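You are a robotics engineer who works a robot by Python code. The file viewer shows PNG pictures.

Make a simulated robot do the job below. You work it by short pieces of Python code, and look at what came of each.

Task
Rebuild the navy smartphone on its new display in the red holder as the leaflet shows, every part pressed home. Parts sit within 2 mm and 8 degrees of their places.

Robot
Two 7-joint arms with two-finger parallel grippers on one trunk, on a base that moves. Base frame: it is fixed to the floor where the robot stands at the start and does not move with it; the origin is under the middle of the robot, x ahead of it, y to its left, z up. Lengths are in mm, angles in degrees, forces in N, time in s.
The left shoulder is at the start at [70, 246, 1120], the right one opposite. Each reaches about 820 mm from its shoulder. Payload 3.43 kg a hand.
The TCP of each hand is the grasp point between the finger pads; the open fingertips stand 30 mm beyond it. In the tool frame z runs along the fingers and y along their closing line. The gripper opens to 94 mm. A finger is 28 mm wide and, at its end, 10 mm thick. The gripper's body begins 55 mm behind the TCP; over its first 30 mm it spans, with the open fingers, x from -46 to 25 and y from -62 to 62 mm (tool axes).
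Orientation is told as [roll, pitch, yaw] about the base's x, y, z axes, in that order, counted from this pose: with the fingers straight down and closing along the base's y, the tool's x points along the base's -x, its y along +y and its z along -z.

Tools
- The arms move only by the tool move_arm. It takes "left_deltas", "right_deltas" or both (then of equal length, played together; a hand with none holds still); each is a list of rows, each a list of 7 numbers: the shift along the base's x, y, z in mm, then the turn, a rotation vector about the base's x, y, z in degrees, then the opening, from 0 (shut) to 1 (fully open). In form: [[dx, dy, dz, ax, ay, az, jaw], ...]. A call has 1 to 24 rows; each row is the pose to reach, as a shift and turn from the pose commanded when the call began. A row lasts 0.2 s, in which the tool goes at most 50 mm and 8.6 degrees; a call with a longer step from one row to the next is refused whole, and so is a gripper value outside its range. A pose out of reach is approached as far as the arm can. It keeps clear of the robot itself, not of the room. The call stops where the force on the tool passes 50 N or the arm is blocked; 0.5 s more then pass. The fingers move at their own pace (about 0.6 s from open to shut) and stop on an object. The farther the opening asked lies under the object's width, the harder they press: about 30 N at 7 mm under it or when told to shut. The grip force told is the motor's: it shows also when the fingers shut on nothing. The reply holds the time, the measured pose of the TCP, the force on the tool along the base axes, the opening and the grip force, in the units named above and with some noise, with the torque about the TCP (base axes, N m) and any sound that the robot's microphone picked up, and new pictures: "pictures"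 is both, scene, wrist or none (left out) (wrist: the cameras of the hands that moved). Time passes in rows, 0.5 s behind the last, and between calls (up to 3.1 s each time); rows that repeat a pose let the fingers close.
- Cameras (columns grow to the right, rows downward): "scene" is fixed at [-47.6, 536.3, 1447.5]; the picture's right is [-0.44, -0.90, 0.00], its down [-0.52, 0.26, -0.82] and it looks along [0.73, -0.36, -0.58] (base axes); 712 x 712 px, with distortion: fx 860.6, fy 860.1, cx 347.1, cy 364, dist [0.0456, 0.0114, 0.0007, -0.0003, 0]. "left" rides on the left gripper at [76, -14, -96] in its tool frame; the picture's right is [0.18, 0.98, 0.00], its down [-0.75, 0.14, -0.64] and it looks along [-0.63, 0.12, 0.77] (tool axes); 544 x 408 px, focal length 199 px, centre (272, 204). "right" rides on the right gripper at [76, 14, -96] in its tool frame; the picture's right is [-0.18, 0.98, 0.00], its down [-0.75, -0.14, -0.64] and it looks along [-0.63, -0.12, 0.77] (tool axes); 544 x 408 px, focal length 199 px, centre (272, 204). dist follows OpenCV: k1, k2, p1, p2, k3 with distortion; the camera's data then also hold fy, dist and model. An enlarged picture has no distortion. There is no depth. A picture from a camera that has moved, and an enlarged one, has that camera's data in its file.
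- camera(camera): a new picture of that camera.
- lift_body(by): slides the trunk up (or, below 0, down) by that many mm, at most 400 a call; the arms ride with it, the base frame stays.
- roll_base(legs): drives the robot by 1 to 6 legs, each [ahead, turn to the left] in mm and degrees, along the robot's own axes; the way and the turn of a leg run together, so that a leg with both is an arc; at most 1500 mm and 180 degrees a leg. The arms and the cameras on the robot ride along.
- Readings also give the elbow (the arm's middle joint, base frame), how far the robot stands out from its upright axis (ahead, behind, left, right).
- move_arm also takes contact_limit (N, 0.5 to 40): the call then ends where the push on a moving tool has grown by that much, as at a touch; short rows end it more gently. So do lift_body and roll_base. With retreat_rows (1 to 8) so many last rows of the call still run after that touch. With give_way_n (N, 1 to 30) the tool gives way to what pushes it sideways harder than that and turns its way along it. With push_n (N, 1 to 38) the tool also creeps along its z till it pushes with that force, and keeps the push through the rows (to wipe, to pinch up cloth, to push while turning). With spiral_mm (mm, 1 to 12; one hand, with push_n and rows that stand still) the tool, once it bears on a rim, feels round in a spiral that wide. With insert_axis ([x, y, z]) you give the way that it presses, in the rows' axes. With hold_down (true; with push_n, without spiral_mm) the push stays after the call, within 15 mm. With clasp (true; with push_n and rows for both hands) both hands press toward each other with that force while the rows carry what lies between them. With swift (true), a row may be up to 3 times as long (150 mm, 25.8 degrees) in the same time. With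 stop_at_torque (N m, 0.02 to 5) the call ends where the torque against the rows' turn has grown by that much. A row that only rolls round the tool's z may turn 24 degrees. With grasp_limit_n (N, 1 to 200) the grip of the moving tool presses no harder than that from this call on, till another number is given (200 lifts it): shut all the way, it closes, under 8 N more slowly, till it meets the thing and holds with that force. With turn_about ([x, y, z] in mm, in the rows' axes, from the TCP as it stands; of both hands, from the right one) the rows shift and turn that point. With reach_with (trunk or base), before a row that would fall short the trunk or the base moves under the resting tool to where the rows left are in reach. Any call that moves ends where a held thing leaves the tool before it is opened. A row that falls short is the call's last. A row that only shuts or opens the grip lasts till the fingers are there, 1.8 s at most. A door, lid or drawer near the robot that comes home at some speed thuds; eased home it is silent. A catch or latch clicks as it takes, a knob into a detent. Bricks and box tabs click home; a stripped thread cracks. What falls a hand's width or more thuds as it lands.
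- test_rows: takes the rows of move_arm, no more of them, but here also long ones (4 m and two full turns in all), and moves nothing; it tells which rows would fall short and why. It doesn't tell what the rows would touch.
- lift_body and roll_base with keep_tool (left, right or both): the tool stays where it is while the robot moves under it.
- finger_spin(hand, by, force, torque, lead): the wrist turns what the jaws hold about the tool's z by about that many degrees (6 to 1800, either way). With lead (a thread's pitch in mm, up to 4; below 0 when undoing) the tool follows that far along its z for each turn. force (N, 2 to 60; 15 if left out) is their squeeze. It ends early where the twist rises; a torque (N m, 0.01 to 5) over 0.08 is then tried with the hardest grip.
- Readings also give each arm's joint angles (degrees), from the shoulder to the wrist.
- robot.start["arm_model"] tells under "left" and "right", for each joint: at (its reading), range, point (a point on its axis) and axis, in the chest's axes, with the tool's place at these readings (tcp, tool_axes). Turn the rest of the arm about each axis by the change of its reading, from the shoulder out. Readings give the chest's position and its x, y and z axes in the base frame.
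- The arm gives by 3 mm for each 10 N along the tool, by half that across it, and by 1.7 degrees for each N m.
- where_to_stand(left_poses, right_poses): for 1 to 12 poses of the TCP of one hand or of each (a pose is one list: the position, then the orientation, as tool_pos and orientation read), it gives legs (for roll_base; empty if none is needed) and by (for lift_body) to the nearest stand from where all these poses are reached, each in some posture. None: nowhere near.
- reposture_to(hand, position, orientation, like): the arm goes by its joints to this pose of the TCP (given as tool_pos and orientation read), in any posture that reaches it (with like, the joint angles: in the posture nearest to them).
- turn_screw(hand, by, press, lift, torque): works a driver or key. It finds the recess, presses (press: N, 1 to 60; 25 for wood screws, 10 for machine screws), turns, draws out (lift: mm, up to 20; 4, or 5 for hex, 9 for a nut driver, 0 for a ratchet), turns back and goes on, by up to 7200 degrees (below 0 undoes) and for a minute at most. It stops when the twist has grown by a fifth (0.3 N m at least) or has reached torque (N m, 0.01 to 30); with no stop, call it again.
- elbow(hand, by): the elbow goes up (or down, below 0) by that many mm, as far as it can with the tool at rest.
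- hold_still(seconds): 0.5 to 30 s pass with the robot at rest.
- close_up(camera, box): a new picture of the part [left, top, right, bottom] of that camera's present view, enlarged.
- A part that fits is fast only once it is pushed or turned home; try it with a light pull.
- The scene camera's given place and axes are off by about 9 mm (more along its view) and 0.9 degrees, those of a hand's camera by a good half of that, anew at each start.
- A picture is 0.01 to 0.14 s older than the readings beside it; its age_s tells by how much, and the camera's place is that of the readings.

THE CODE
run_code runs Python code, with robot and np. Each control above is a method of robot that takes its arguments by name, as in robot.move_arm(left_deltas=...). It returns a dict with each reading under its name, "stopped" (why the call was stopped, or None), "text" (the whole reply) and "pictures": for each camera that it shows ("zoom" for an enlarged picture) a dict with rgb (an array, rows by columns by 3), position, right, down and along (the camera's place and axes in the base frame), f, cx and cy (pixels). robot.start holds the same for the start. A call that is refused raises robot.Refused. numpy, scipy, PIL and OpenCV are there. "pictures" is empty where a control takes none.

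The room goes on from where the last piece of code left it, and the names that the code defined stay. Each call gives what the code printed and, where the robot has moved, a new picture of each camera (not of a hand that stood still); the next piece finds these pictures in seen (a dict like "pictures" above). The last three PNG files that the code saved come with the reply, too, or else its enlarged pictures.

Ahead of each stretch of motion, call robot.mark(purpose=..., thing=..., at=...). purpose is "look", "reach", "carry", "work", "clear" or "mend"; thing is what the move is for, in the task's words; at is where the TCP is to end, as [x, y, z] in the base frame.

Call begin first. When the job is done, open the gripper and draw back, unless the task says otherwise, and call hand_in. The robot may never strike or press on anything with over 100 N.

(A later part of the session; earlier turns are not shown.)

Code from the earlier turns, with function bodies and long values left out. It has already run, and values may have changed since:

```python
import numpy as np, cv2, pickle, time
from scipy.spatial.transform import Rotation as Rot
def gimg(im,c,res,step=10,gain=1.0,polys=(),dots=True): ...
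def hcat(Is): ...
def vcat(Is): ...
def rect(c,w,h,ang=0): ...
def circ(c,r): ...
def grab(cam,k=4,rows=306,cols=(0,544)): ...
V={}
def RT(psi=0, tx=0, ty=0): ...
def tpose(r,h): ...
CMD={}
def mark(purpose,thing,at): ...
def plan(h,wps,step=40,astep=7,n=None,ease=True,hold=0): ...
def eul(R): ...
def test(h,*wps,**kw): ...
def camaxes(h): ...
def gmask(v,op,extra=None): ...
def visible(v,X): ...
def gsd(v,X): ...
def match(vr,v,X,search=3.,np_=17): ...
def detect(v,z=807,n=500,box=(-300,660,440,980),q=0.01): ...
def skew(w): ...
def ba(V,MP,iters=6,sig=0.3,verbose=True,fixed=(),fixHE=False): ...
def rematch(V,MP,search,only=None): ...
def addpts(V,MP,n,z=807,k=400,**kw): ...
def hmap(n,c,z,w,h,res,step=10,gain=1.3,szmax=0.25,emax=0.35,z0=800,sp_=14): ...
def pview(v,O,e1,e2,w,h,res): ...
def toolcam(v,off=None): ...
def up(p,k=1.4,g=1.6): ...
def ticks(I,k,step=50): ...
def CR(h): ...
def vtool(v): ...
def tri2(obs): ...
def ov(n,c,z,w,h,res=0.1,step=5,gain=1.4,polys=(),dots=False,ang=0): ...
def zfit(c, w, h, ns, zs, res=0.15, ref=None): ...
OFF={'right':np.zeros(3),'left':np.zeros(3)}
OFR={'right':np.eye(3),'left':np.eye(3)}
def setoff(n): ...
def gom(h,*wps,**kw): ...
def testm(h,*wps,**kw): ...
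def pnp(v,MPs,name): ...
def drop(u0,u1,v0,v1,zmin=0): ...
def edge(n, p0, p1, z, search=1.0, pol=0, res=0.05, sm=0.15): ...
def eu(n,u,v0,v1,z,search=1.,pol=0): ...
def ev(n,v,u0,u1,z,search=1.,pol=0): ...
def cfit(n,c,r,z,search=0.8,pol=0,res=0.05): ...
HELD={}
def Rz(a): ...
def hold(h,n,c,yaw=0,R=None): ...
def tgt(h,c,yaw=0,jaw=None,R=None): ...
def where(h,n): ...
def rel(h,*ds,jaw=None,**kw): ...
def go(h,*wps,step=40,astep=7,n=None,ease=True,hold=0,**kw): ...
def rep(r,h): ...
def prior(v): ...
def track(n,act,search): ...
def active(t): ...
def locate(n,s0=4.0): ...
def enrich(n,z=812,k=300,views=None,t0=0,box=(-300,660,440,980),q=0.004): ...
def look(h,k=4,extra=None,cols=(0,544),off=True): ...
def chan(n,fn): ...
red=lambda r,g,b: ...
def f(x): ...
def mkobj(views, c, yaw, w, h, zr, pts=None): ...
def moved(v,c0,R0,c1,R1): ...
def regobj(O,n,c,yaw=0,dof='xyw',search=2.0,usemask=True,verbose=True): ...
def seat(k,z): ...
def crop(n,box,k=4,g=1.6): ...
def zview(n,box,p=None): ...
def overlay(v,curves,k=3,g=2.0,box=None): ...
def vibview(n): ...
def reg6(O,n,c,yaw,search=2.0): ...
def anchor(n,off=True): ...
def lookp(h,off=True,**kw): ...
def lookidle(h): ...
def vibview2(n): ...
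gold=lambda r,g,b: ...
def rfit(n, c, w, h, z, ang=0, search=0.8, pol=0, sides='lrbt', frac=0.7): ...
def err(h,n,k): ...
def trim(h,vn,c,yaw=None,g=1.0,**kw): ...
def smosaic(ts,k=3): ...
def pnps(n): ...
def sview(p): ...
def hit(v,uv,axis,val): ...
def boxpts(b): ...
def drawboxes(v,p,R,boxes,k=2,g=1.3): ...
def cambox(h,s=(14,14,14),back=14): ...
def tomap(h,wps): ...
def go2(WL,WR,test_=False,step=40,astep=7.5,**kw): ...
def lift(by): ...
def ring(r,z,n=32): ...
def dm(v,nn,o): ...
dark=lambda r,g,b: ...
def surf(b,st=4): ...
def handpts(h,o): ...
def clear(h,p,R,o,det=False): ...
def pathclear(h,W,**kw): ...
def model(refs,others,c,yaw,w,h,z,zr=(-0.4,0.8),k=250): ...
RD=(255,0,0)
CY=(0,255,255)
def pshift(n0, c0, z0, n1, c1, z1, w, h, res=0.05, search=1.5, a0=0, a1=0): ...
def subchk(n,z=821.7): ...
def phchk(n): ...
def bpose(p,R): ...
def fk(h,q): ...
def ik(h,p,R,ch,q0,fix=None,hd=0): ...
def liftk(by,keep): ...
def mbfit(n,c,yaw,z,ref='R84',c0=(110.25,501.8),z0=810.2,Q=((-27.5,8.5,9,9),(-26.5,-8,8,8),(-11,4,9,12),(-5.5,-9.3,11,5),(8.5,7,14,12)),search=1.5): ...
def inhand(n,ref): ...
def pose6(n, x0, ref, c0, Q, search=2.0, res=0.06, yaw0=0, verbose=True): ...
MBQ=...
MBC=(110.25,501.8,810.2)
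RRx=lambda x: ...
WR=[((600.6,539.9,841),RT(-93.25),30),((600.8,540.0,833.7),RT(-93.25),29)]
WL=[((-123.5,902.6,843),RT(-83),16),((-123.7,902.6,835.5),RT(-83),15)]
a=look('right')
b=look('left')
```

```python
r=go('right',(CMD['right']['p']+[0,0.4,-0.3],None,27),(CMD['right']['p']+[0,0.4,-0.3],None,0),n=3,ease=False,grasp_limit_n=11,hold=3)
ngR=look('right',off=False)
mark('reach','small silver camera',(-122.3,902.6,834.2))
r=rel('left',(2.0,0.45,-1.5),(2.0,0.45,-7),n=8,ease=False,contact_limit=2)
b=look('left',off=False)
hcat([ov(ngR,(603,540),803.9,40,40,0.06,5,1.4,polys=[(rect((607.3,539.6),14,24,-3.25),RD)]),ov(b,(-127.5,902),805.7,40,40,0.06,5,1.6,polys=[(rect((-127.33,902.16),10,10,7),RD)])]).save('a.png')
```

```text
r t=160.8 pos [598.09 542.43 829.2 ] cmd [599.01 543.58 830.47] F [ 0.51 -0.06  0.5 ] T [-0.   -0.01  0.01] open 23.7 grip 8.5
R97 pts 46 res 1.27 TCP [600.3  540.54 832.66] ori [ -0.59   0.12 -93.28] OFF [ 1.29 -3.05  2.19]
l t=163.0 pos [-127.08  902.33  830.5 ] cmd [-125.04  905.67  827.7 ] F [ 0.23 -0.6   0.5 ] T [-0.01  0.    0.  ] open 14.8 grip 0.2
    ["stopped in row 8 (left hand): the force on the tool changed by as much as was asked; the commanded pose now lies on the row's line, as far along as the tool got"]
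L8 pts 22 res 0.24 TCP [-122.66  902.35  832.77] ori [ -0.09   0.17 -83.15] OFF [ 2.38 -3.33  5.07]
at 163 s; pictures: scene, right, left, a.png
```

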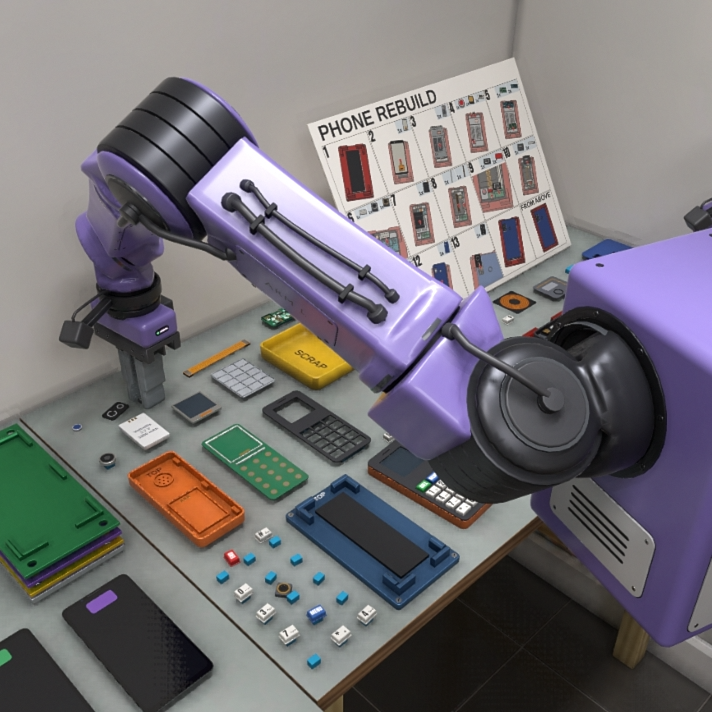

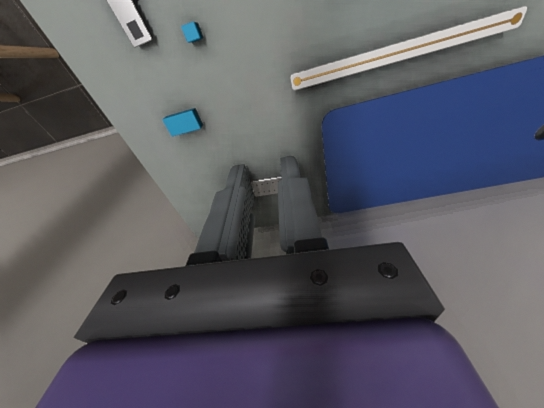

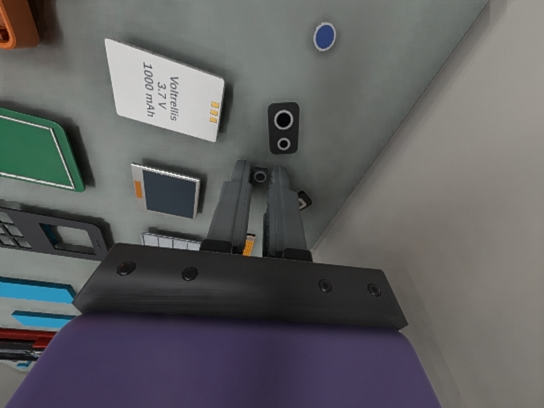

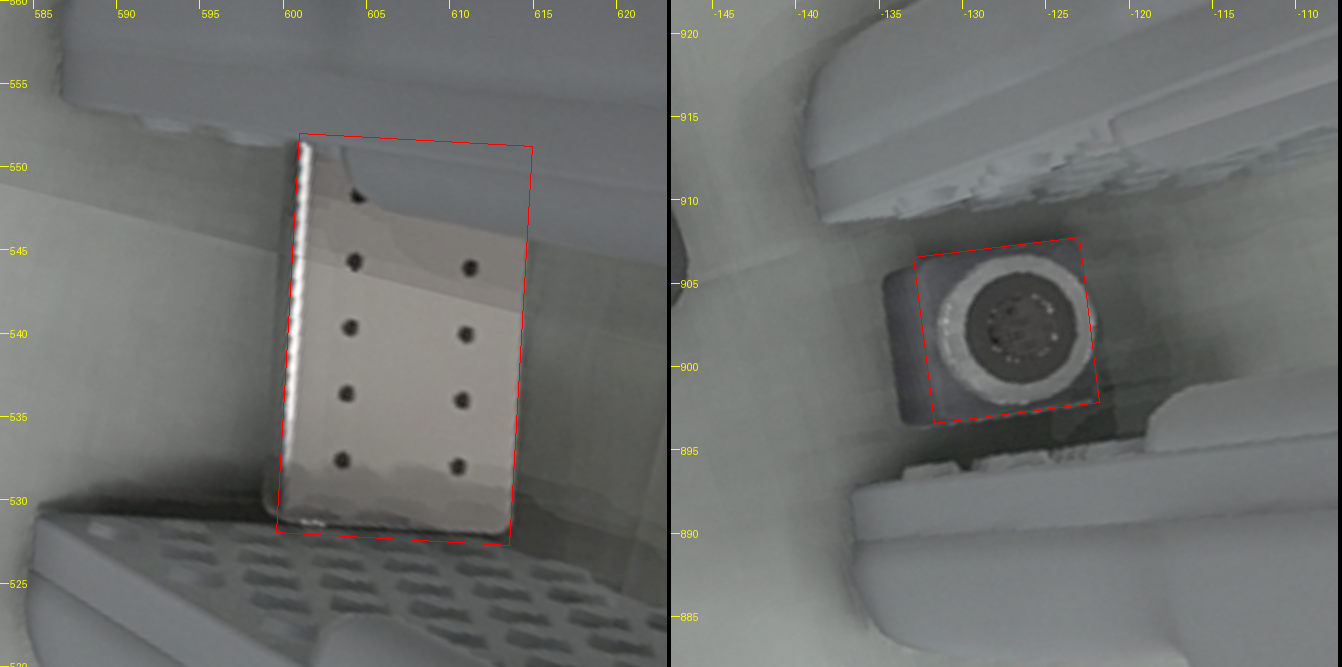

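```python
r=go('left',(CMD['left']['p']+[0,0.2,1.8],None,14),(CMD['left']['p']+[0,0.2,1.8],None,0),n=3,ease=False,grasp_limit_n=11,hold=3)
ngL=look('left',off=True)
cl=cfit(ngL,(-127.33,902.16),3.33,807.0,0.6);print(cl)
SHQ=[(du,dv,3,3) for du in(-3.5,3.5) for dv in(-8,-4,0,4,8)]
xs=pose6(ngR,[607.4,540.2,803.9,0,0,-3.25],'R96',(607.3,539.6,803.9),SHQ,search=1,yaw0=-3.25)
print([np.round(cfit('R96',np.array([607.3,539.6])+Rz(-3.25)[:2,:2]@q[:2],0.5,803.9,0.3)[:2]-Rz(-3.25)[:2,:2]@q[:2],2) for q in SHQ])
drop(596,618,525,555);drop(-135,-120,894,910)
mark('carry','shield can',(349,617,853))
CL,CRr=CMD['left']['p']+OFF['left'],CMD['right']['p']+OFF['right']
r=go2([(CL+[0,0,4],None,0)],[(CRr+[0,0,4],None,0)],step=3)
a=look('right');b=look('left')
pose6(inhand(a,ngR),xs,'R96',(607.3,539.6,803.9),SHQ,search=1,yaw0=-3.25)
print(cfit(inhand(b,ngL),cl[:2],3.33,807.0,0.6));del V['_t']
hcat([crop(a,(220,140,320,220),2),crop(b,(215,140,315,220),2)]).save('a.png')
```

```text
l t=164.7 pos [-127.15  903.09  831.2 ] cmd [-125.04  905.87  829.5 ] F [0.03 0.1  0.9 ] T [-0.03  0.01  0.  ] open 9.3 grip 18.3
L9 pts 17 res 0.30 TCP [-122.09  902.82  834.17] ori [ -0.12   0.15 -83.16] OFF [ 2.95 -3.05  4.67]
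[-127.5   902.47    3.33    0.01]
pose6 9 [607.97 539.99 803.09   0.04  -0.06  -3.2 ] res 0.08
[array([607.34, 539.58]), array([607.34, 539.57]), array([607.34, 539.57]), array([607.36, 539.56]), array([607.37, 539.59]), array([607.32, 539.6 ]), array([607.34, 539.58]), array([607.35, 539.57]), array([607.36, 539.58]), array([607.37, 539.57])]
l t=165.5 pos [-126.08  903.16  835.  ] cmd [-125.04  905.87  833.5 ] F [-0.03  0.22 -0.2 ] T [-0.    0.02  0.  ] open 9.3 grip 18.2
r t=165.5 pos [600.06 542.   833.9 ] cmd [599.01 543.58 834.47] F [ 0.29 -0.41 -0.8 ] T [-0.01  0.    0.01] open 23.7 grip 8.2
R98 pts 42 res 1.11 TCP [600.07 540.63 836.87] ori [ -0.28   0.09 -93.29] OFF [ 1.06 -2.95  2.4 ]
L10 pts 19 res 0.29 TCP [-122.16  902.95  838.1 ] ori [ -0.11   0.2  -83.1 ] OFF [ 2.88 -2.92  4.6 ]
pose6 9 [608.   539.99 803.31   0.05  -0.17  -3.21] res 0.08
[-127.5   902.47    3.33    0.  ]
at 165 s; pictures: scene, right, left, a.png
```

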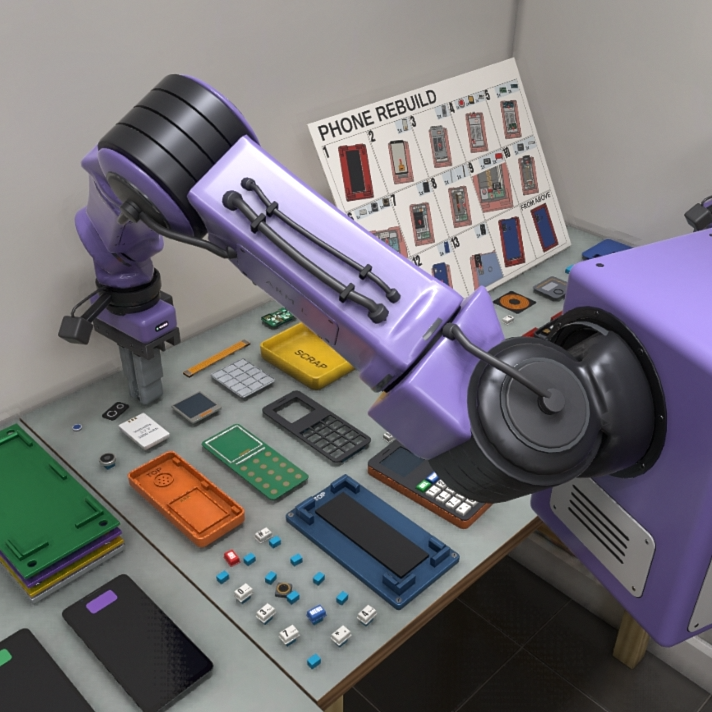

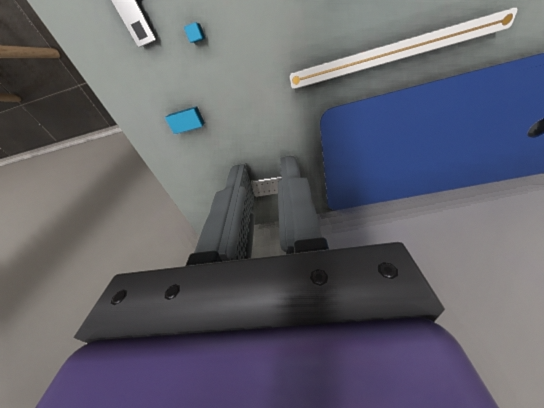

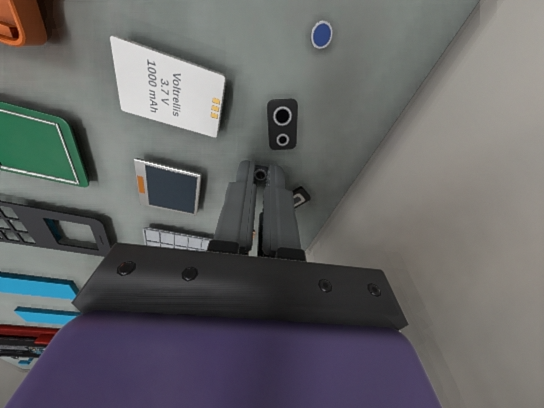

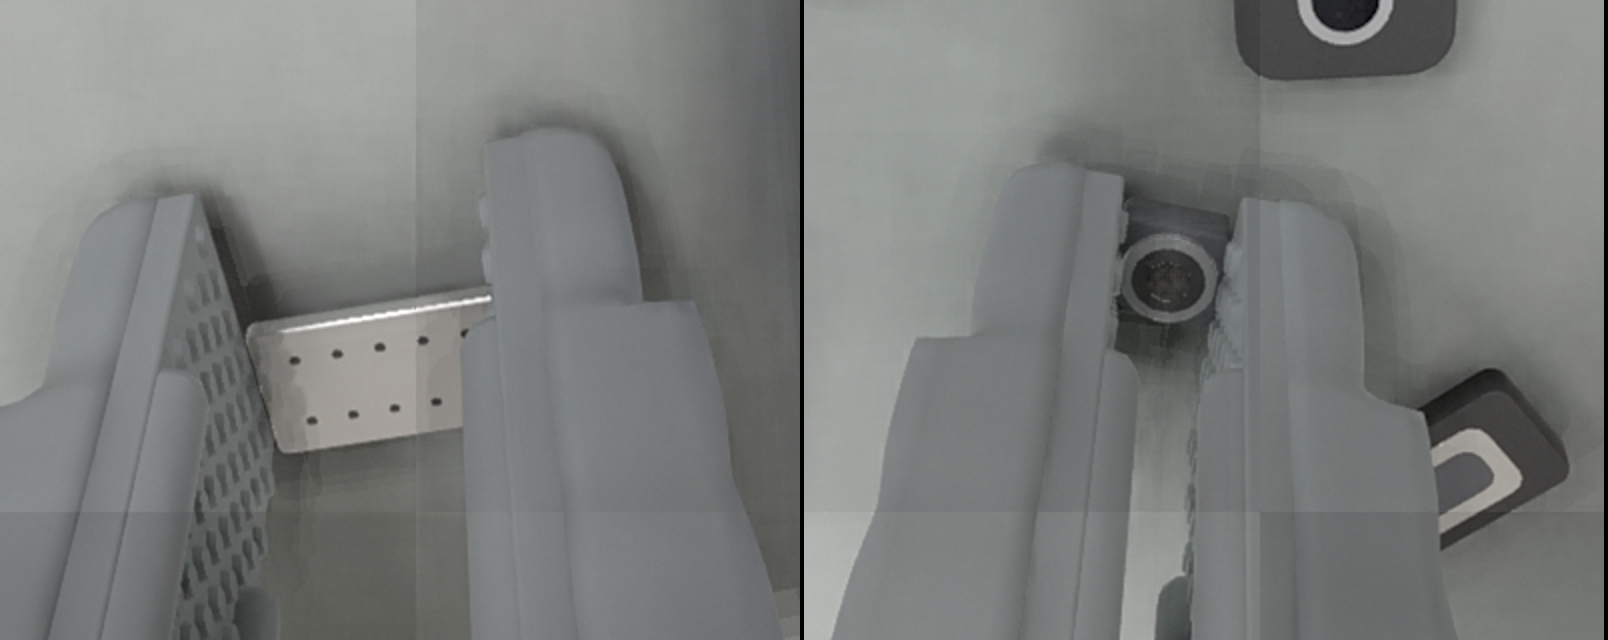

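```python
def dotfit(n,c,yaw,z,pts,r=0.5):
    # similarity fit of round dots; the scale gives the height
    v=V[n] if isinstance(n,str) else n
    for it in range(2):
        A=[];B=[]
        for q in pts:
            f=cfit(v,np.array(c[:2])+Rz(yaw)[:2,:2]@q[:2],r,z,0.35)
            if f[3]<0.04 and abs(f[2]-r)<0.15: A.append(q[:2]);B.append(f[:2])
        A=np.array(A,float);B=np.array(B);a=A-A.mean(0);b=B-B.mean(0)
        yaw=np.degrees(np.arctan2((a[:,0]*b[:,1]-a[:,1]*b[:,0]).sum(),(a*b).sum()));sc=np.sqrt((b*b).sum()/(a*a).sum())
        c=np.r_[B.mean(0)-sc*Rz(yaw)[:2,:2]@A.mean(0),z];c=v['o']+(c-v['o'])/sc;z=c[2]
    print(len(A),c,round(yaw,2));return c,yaw
for a,c in(('R95',(607.3,539.6)),('R96',(607.35,539.6)),('R97',(607.45,540.15))):
    c,yw=dotfit(a,c,-3.25,803.9,SHQ);p,R=vtool(V[a]);print('  in tool',R.T@(c-p))
c,yw=dotfit('R97',(607.45,540.15),-3.25,803.9,SHQ)
hold('right','R97',c,yw+90-90,R=Rot.from_euler('x',-0.3,degrees=True).as_matrix()@Rz(yw-90))
hold('left','L9',(-127.5,902.47,807.0),6.9)
MB=np.array([340.11,616.44,821.4,0,0,-0.1])
def onmb(q,z): return np.r_[MB[:2]+Rz(MB[5])[:2,:2]@np.array(q,float),z]
p,R,_=tgt('right',onmb((8.95,6.6),832),0);print(p,eul(R))
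```

```text
10 [607.43 539.56 803.76] -3.36
  in tool [-7.66  0.86 44.51]
10 [607.4  539.56 803.82] -3.33
  in tool [-7.02  0.34 29.59]
8 [608.   539.99 803.13] -3.44
  in tool [-8.02 -0.17 29.44]
8 [608.   539.99 803.13] -3.44
in hand [-8.02 -0.17 29.44]
in hand [ 5.36  0.22 27.18]
[349.14 615.31 861.53] [-0.6   0.42  0.16]
at 165 s; pictures: none, as the robot has not moved
```

```python
def level(h):
    d,Rp=HELD[h];Rt=Rp.T;ps=eul(Rt)[2];HELD[h]=(d,RT(ps).T)
hold('right','R97',c,yw-90);level('right');level('left')
OFF['right']=np.array([1.9,-3.2,3.2]);OFR['right']=vtool(V['R98'])[1]@V['R98']['cmd']['R'].T
p,R,_=tgt('right',onmb((8.95,6.6),831),0);print(p,eul(R))
W=[((590,543,862),RT(-90),0),((500,575,880),RT(-55),0),((370,612,876),RT(-6),0),(p,R,0)]
print(pathclear('right',W));testm('right',*W)
```

```text
in hand [-8.02 -0.17 29.44]
[348.93 615.   860.44] [0.   0.   0.16]
[20.9, 33.8, 48.3, 63.5, 79.9, 96.3, 99.0, 99.0, 99.0, 99.0, 99.0, 99.0, 99.0, 99.0, 99.0, 99.0]
16 every row is in reach
at 165 s; pictures: scene
```

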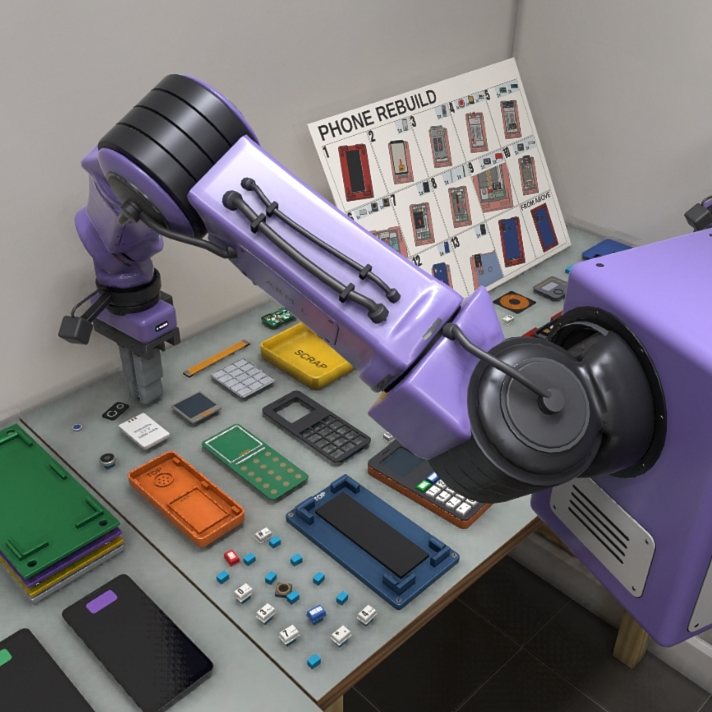

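```python
r=gom('right',*W,hold=1)
n=lookp('right');c,e=where('right',n);print(c,e,c-onmb((8.95,6.6),823.4))
x=pose6(n,MB,'R84',MBC,MBQ+[(17.5,-9.5,6,6),(29,-11,5,6),(21,-6,5,5),(11,-9.3,10,5)])
dotfit(n,c,e[2]+90,c[2],SHQ)
hcat([ov(n,(345,618),c[2],60,44,0.065,5,1.4,polys=[(rect(c[:2],24,14,e[2]),RD)]),ov(n,(345,618),821.4,60,44,0.065,5,1.4,polys=[(rect(onmb((8.95,6.6),0)[:2],24.8,14.85,-0.1),CY)])]).save('a.png')
```

```text
r t=169.3 pos [345.9  617.01 856.7 ] cmd [347.03 618.2  857.24] F [-0.88 -0.77  0.5 ] T [ 0.03 -0.02 -0.02] open 23.7 grip 9.1
R99 pts 136 res 0.27 TCP [348.2  615.17 859.56] ori [-0.58 -0.17  0.07] OFF [ 1.17 -3.03  2.32]
  phone pts 171 res 0.23 seen at [ 0.04 -0.66 -0.08  0.18 -0.02  0.02] TCP [348.19 615.96 859.48] [-0.76 -0.15  0.06] OFF [ 1.16 -2.25  2.24]
[348.42 623.59 829.94] [-0.76 -0.15 -0.1 ] [-0.65  0.56  6.54]
pose6 7 [339.95 616.44 821.7   -0.02  -0.9   -0.44] res 0.12
8 [348.41 623.53 830.24] 89.99
at 169 s; pictures: scene, right, a.png
```

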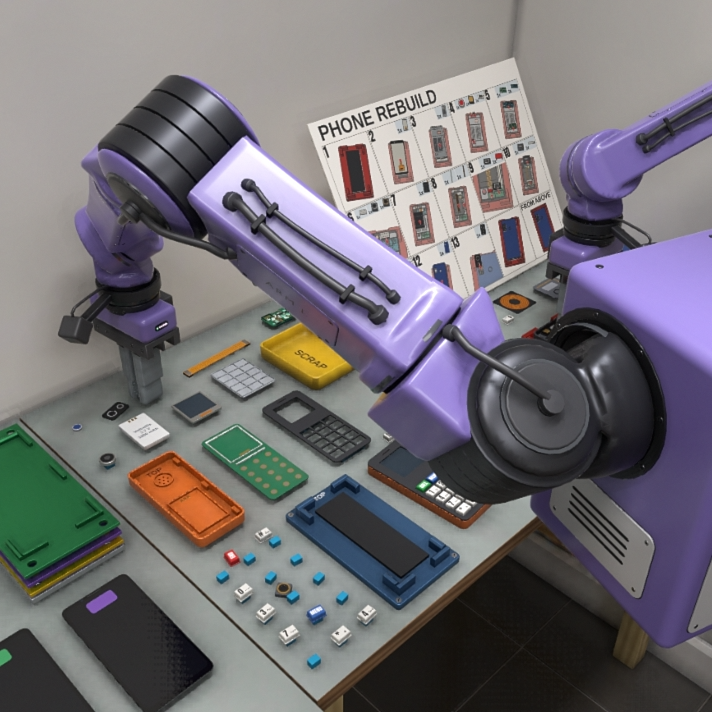

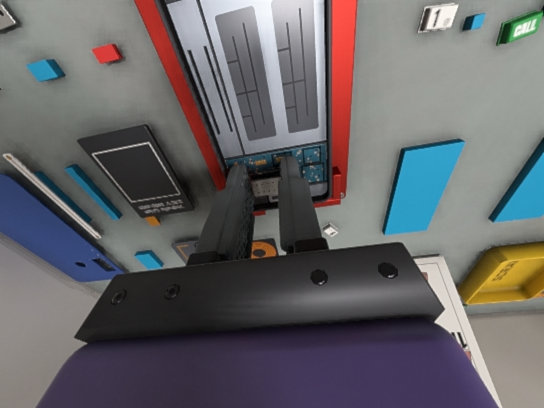

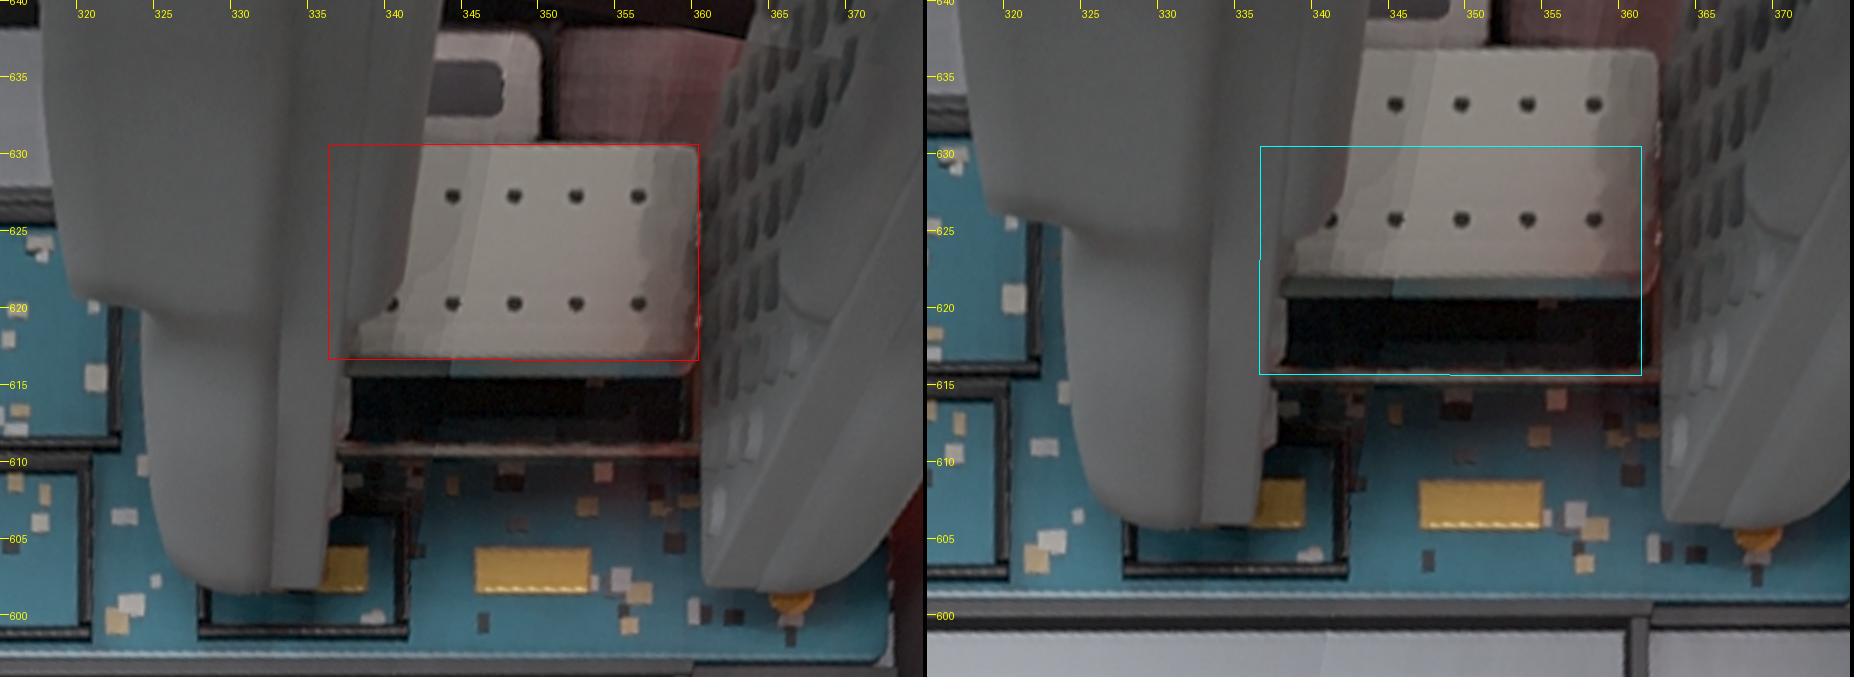

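```python
MBQ2=MBQ+[(17.5,-10.5,5,6),(29,-11,5,6),(21,-6,5,5),(11,-9.3,10,5),(23,-11.5,4,4),(14,-4.5,5,4)]
def mb2(n,z=821.4,Q=None,near=None):
    A=[];B=[]
    for q in Q or MBQ2:
        X,s=pshift('R84',np.array(MBC[:2])+q[:2],MBC[2],n,onmb(q[:2],0)[:2],z,q[2],q[3],0.06,1.0)
        if s>0.7: A.append(q[:2]);B.append(X-onmb(q[:2],0)[:2])
    A=np.array(A);B=np.array(B);print(n,len(A),'board offset',np.median(B,0),'spread',B.std(0))
    if near is not None:
        k=np.argsort(np.linalg.norm(A-near,axis=1))[:4];print('   near',np.c_[A[k],B[k]].round(2).tolist());return np.r_[np.median(B[k],0),0]
    return np.r_[np.median(B,0),0]
d=mb2(n,near=(9,6))
HELD['right']=(HELD['right'][0]+[0,0,-0.15],HELD['right'][1])
r=gom('right',tgt('right',onmb((8.95,6.6),825.8)+d,-0.1),n=3,hold=1)
n=lookp('right');c,e=where('right',n);d=mb2(n,near=(9,6));print(c,e,c-onmb((8.95,6.6),823.4)-d)
dotfit(n,c,e[2]+90,c[2],SHQ)
hcat([ov(n,(347,618),c[2],44,34,0.05,5,1.6,polys=[(rect(c[:2],24,14,e[2]),RD)]),ov(n,(347,618),822.5,44,34,0.05,5,1.6,polys=[(rect(onmb((8.95,6.6),0)[:2],24.8,14.85,-0.1),CY)])]).save('a.png')
```

```text
R99 8 board offset [-0.14  0.13] spread [0.06 0.06]
   near [[14.0, -4.5, -0.21, 0.21], [11.0, -9.3, -0.13, 0.18], [17.5, -10.5, -0.14, 0.15], [-17.0, -10.0, -0.26, 0.17]]
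r t=170.5 pos [345.46 616.31 852.2 ] cmd [347.58 617.43 852.85] F [0.44 0.07 0.3 ] T [0.03 0.   0.03] open 23.7 grip 9.5
R100 pts 119 res 0.30 TCP [349.03 614.74 855.13] ori [ 0.24 -0.24  0.01] OFF [ 1.45 -2.69  2.27]
  phone pts 170 res 0.25 seen at [ 0.03 -0.66 -0.09  0.17 -0.02  0.02] TCP [349.02 615.5  855.07] [ 0.07 -0.22 -0.01] OFF [ 1.44 -1.93  2.22]
R100 8 board offset [-0.14  0.14] spread [0.06 0.08]
   near [[14.0, -4.5, -0.19, 0.19], [11.0, -9.3, -0.13, 0.29], [17.5, -10.5, -0.14, 0.17], [-17.0, -10.0, -0.26, 0.19]]
[349.3  623.56 825.79] [ 0.07 -0.22 -0.17] [0.4  0.34 2.39]
8 [349.22 623.24 826.33] 89.88
at 170 s; pictures: scene, right, a.png
```

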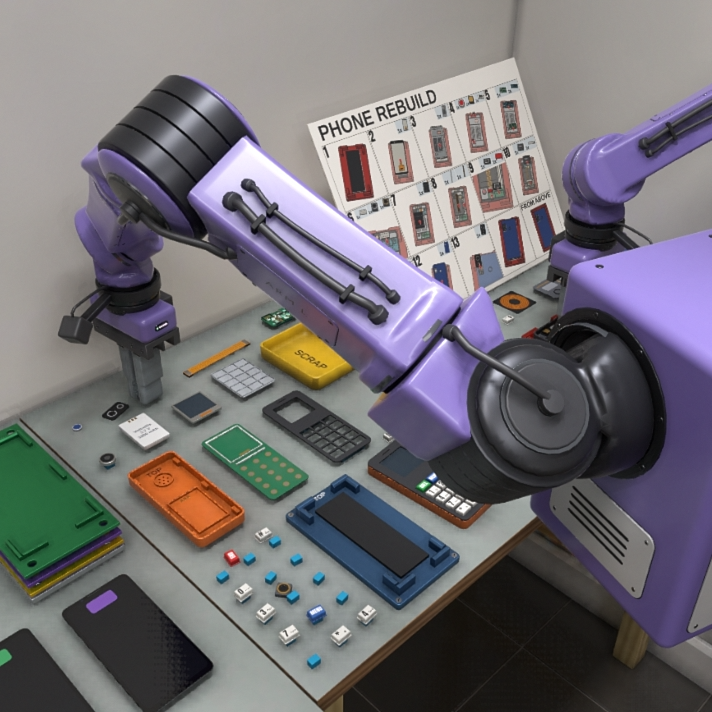

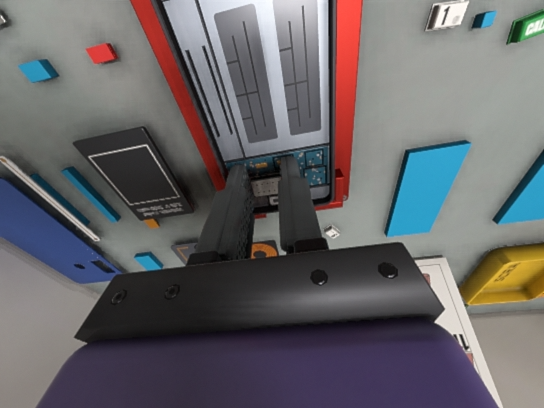

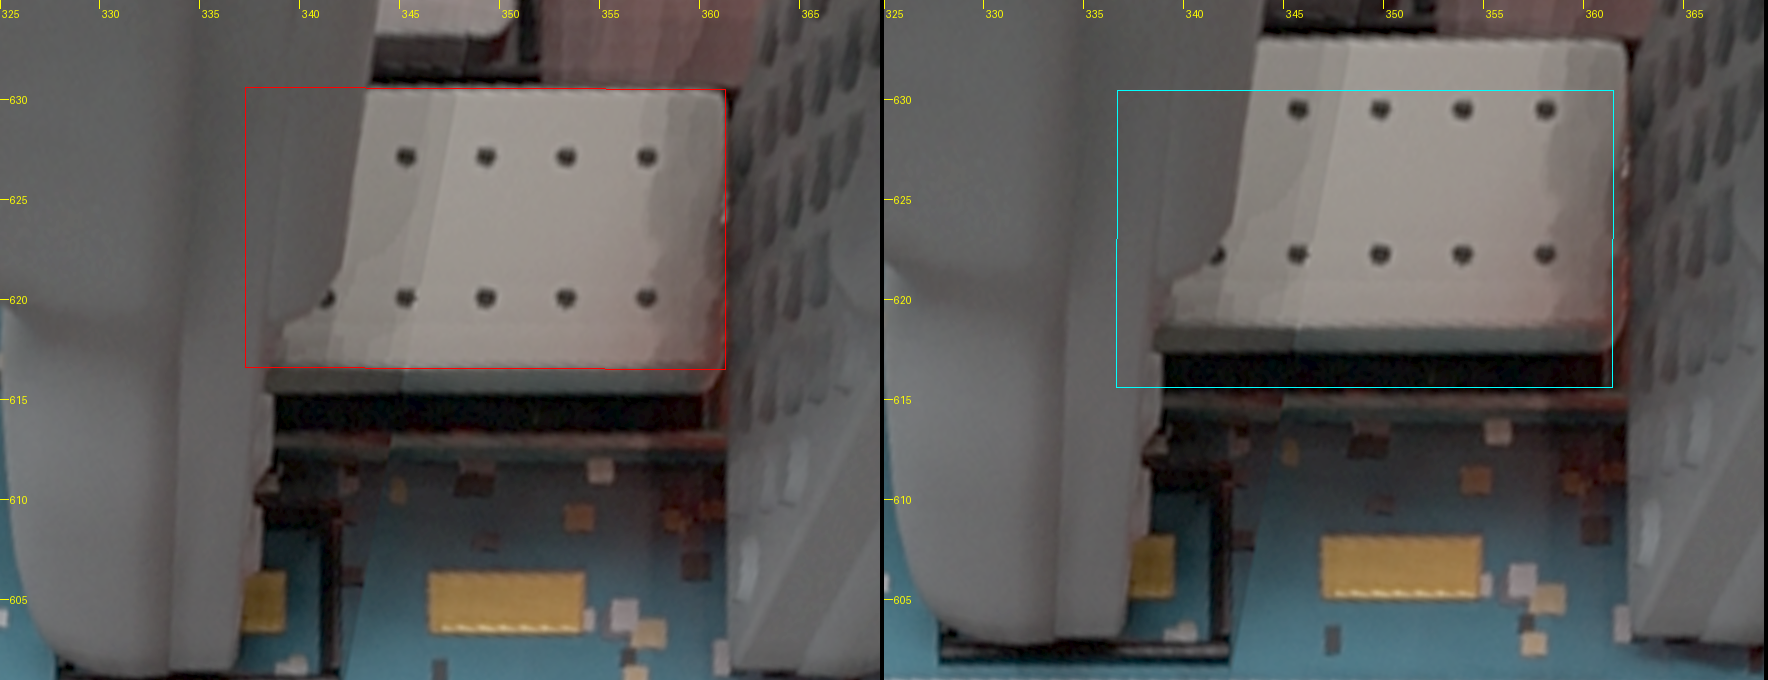

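```python
r=rel('right',(-0.25,-0.25,-0.4),(-0.3,-0.3,-2.1),n=4,hold=1)
n=lookp('right',off=False);c,e=where('right',n);d=mb2(n,near=(9,6));print(c,e,c-onmb((8.95,6.6),823.4)-d)
dotfit(n,c,e[2]+90,c[2],SHQ)
hcat([ov(n,(347,618),c[2],44,34,0.05,5,1.6,polys=[(rect(c[:2],24,14,e[2]),RD)]),ov(n,(347,618),822.5,44,34,0.05,5,1.6,polys=[(rect(onmb((8.95,6.6),0)[:2],24.8,14.85,-0.1),CY)])]).save('a.png')
```

```text
r t=171.5 pos [346.98 615.82 851.5 ] cmd [347.28 617.13 850.75] F [0.02 1.36 0.2 ] T [ 0.01  0.02 -0.02] open 23.7 grip 8.9
R101 pts 114 res 0.31 TCP [349.65 614.31 853.93] ori [ 0.25 -0.25  0.03] OFF [ 2.37 -2.82  3.17]
  phone pts 170 res 0.26 seen at [ 0.1  -0.67 -0.1   0.12 -0.05 -0.04] TCP [349.54 615.06 853.91] [ 0.13 -0.2   0.07] OFF [ 2.26 -2.07  3.16]
R101 8 board offset [-0.15  0.16] spread [0.06 0.07]
   near [[14.0, -4.5, -0.17, 0.24], [11.0, -9.3, -0.15, 0.32], [17.5, -10.5, -0.14, 0.16], [-17.0, -10.0, -0.26, 0.2]]
[349.8  623.14 824.64] [ 0.13 -0.2  -0.09] [ 0.89 -0.1   1.24]
9 [349.65 622.56 825.5 ] 90.48
at 172 s; pictures: scene, a.png
```

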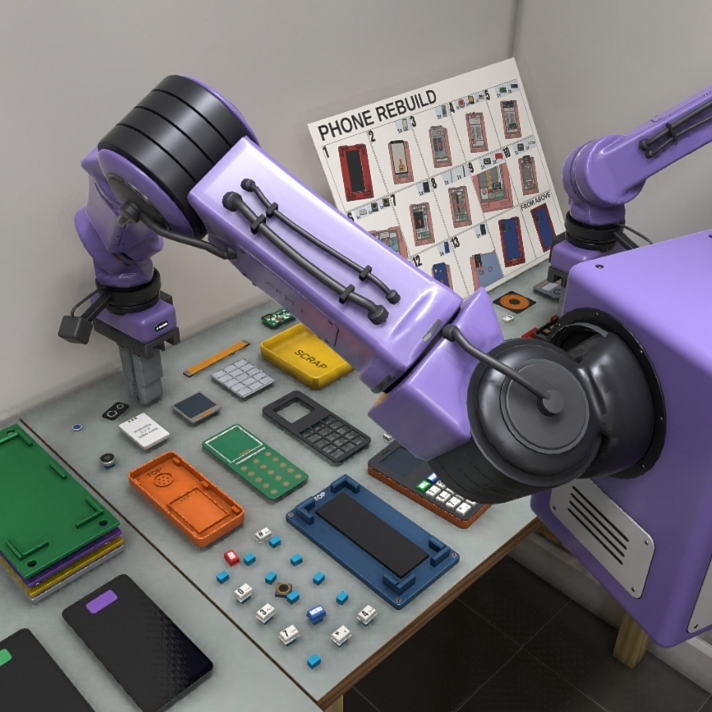

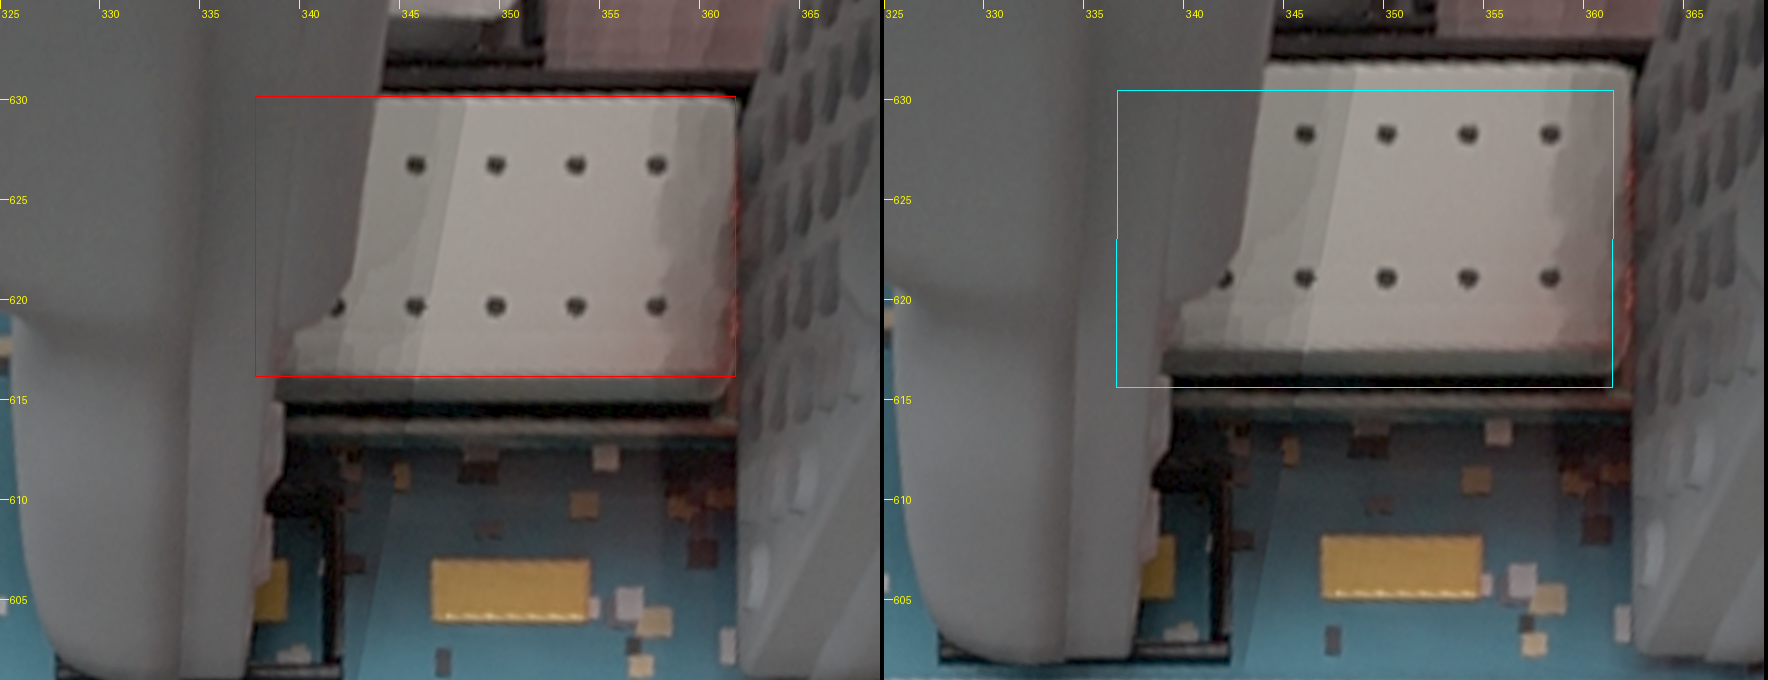

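```python
def shchk():
    global n,c,e,d
    n=lookp('right',off=False);c,e=where('right',n);d=mb2(n);print(c,e,'ERR',c-onmb((8.95,6.6),823.4)-d)
    hcat([ov(n,(347,618),c[2],44,34,0.05,5,1.6,polys=[(rect(c[:2],24,14,e[2]),RD)]),ov(n,(347,618),822.5,44,34,0.05,5,1.6,polys=[(rect(onmb((8.95,6.6),0)[:2],24.8,14.85,-0.1),CY)])]).save('a.png')
r=rel('right',(-0.8,0.05,0),n=2,hold=1)
shchk()
```

```text
r t=172.2 pos [344.51 616.3  851.8 ] cmd [346.48 617.18 850.75] F [ 0.61 -0.72  0.2 ] T [-0.01 -0.02 -0.02] open 23.7 grip 9.0
R102 pts 109 res 0.39 TCP [348.51 614.48 853.57] ori [ 0.22 -0.27  0.01] OFF [ 2.03 -2.7   2.81]
  phone pts 170 res 0.27 seen at [ 0.1  -0.67 -0.08  0.11 -0.07 -0.03] TCP [348.41 615.22 853.55] [ 0.11 -0.21  0.04] OFF [ 1.93 -1.96  2.79]
R102 8 board offset [-0.14  0.16] spread [0.07 0.07]
[348.68 623.3  824.27] [ 0.11 -0.21 -0.12] ERR [-0.25  0.12  0.87]
at 172 s; pictures: scene, a.png
```

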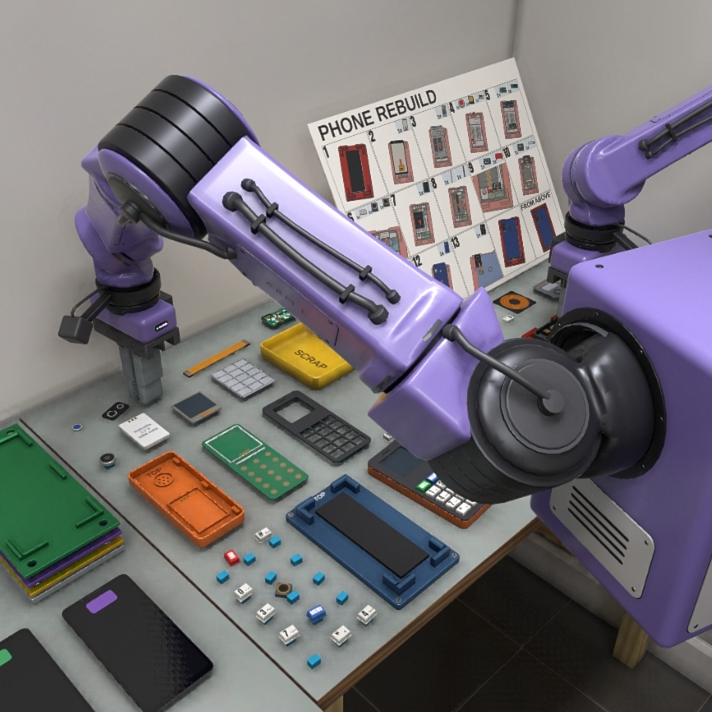

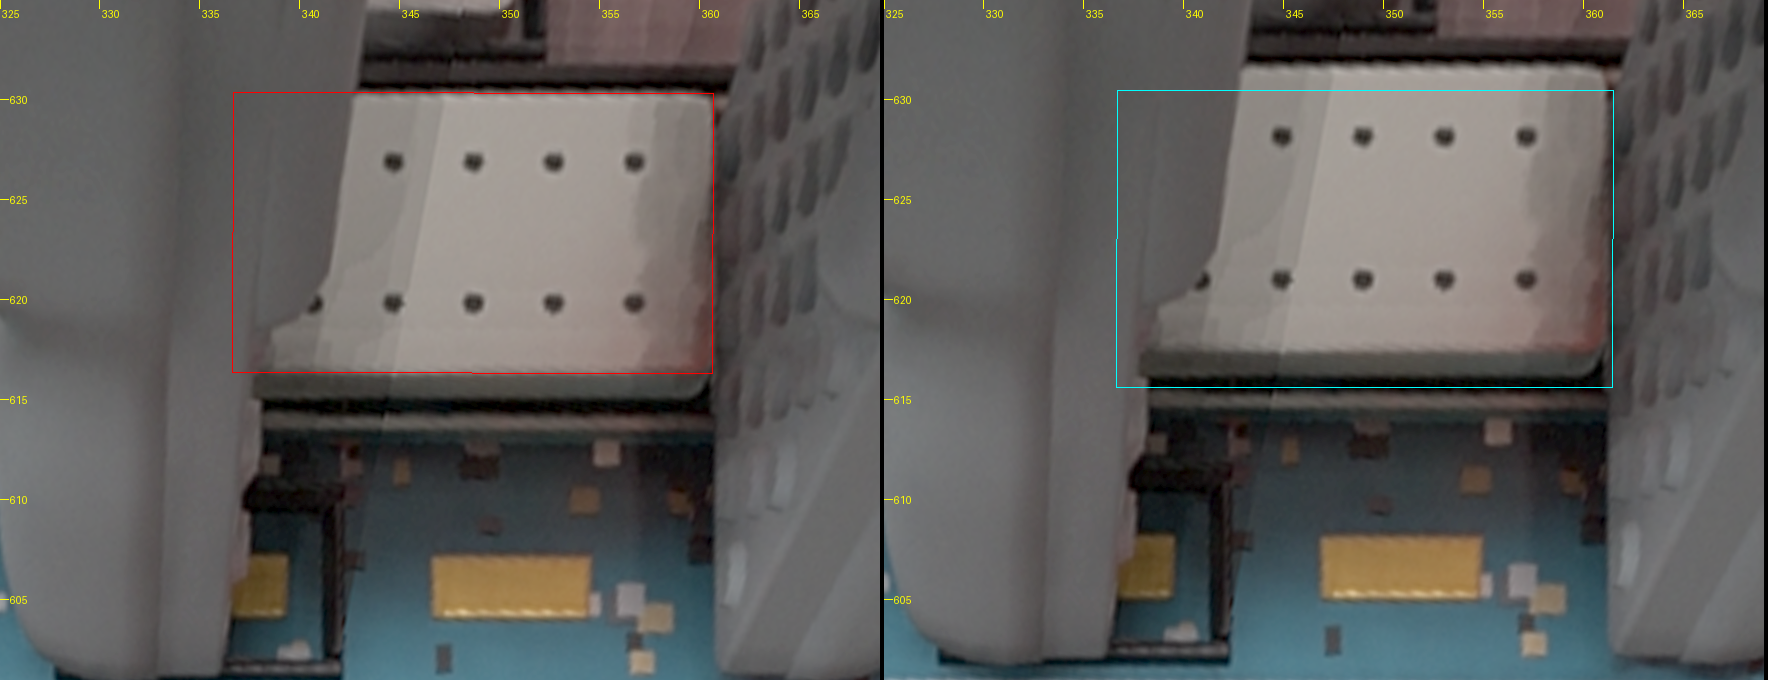

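```python
r=rel('right',(0.05,-0.05,-1.2),n=2,hold=2);print(r['right_mean force'])
shchk();dotfit(n,c,e[2]+90,c[2],SHQ)
```

```text
r t=173.5 pos [344.07 616.24 851.4 ] cmd [346.53 617.13 849.55] F [0.09 0.6  2.1 ] T [-0.02  0.02  0.02] open 23.7 grip 9.0
[1.02, -0.81, 2.78]
R103 pts 110 res 0.43 TCP [348.05 614.45 853.23] ori [ 0.29 -0.29 -0.01] OFF [ 1.52 -2.68  3.68]
  phone pts 171 res 0.25 seen at [ 0.02 -0.66 -0.1   0.08 -0.07  0.02] TCP [348.08 615.15 853.26] [ 0.21 -0.23 -0.03] OFF [ 1.56 -1.97  3.7 ]
R103 8 board offset [-0.14  0.14] spread [0.07 0.08]
[348.37 623.28 823.99] [ 0.21 -0.23 -0.19] ERR [-0.56  0.12  0.59]
8 [348.34 623.13 824.43] 90.01
at 174 s; pictures: scene, a.png
```

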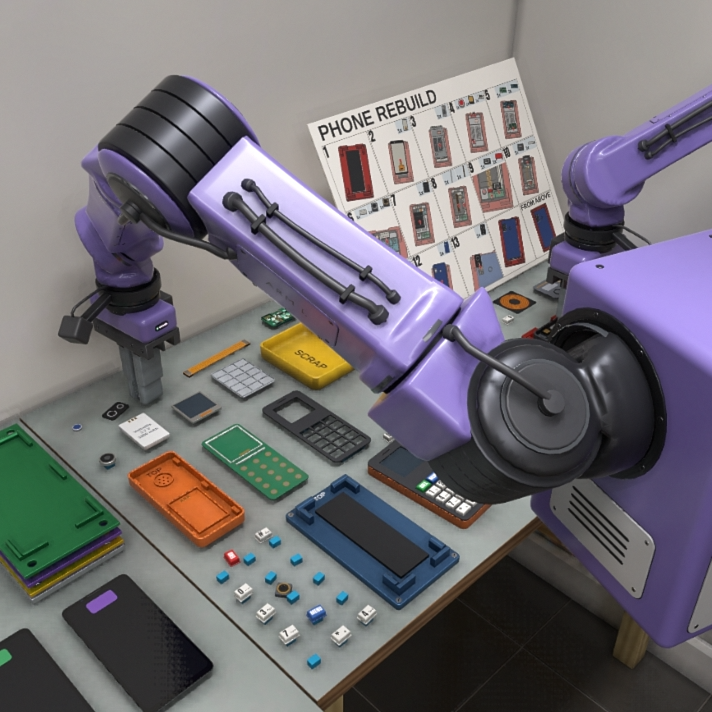

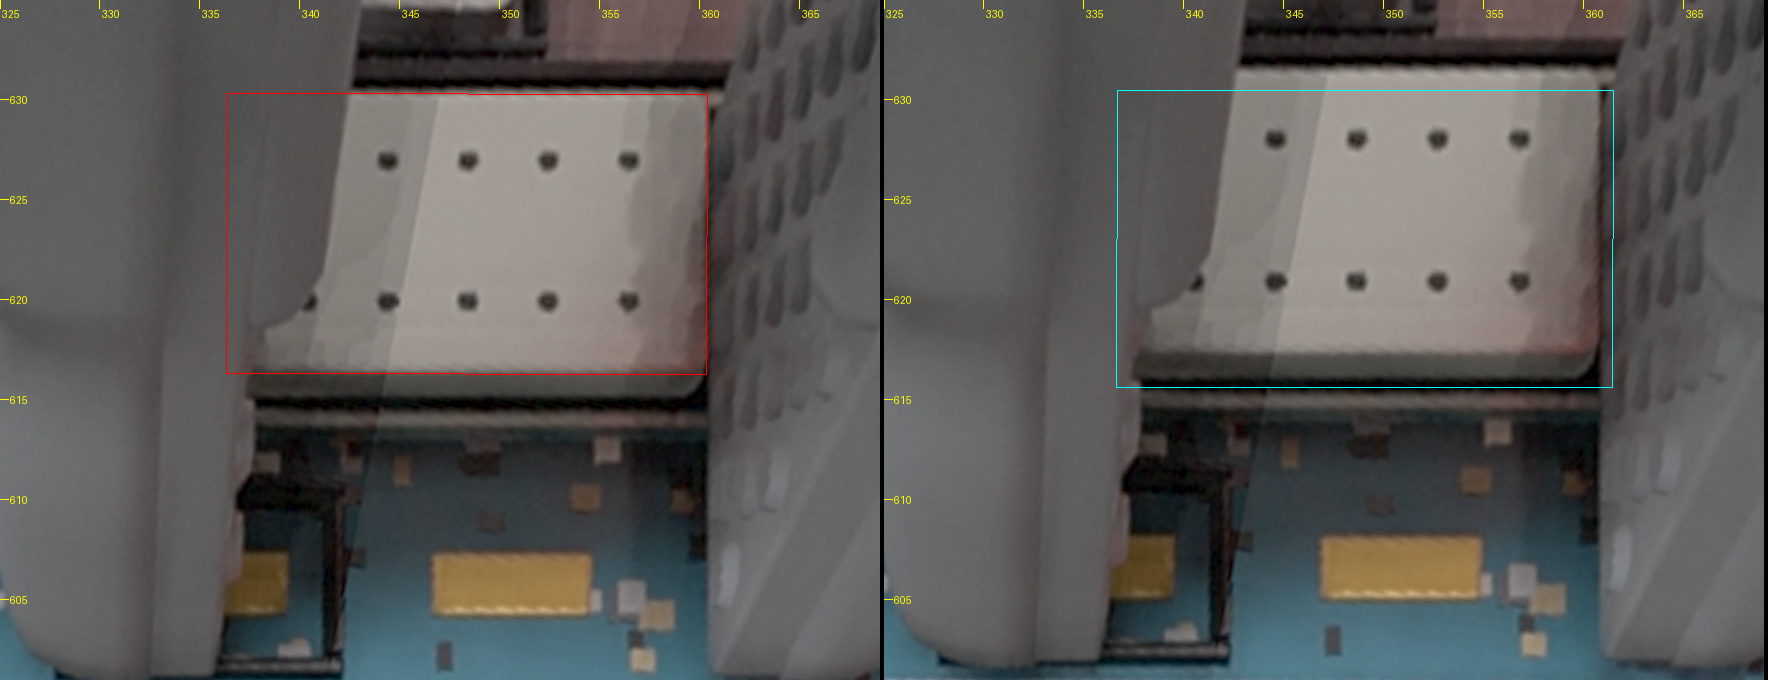

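```python
r=rel('right',(0.6,-0.1,0.6),n=2,hold=2);print(r['right_mean force'])
shchk();dotfit(n,c,e[2]+90,c[2],SHQ)
```

```text
r t=174.4 pos [344.64 615.74 851.6 ] cmd [347.13 617.03 850.15] F [-0.13  0.25  0.1 ] T [ 0.02  0.03 -0.05] open 23.7 grip 8.9
[0.71, 0.72, 1.06]
R104 pts 112 res 0.46 TCP [348.64 613.88 853.34] ori [ 0.29 -0.27  0.  ] OFF [ 1.51 -3.14  3.19]
  phone pts 170 res 0.23 seen at [ 0.03 -0.68 -0.08  0.11 -0.01  0.  ] TCP [348.62 614.63 853.33] [ 0.18 -0.27  0.  ] OFF [ 1.49 -2.4   3.18]
R104 8 board offset [-0.14  0.15] spread [0.06 0.09]
[348.92 622.74 824.06] [ 0.18 -0.27 -0.16] ERR [-0.01 -0.44  0.66]
8 [348.89 622.62 824.45] 90.03
at 174 s; pictures: scene, a.png
```

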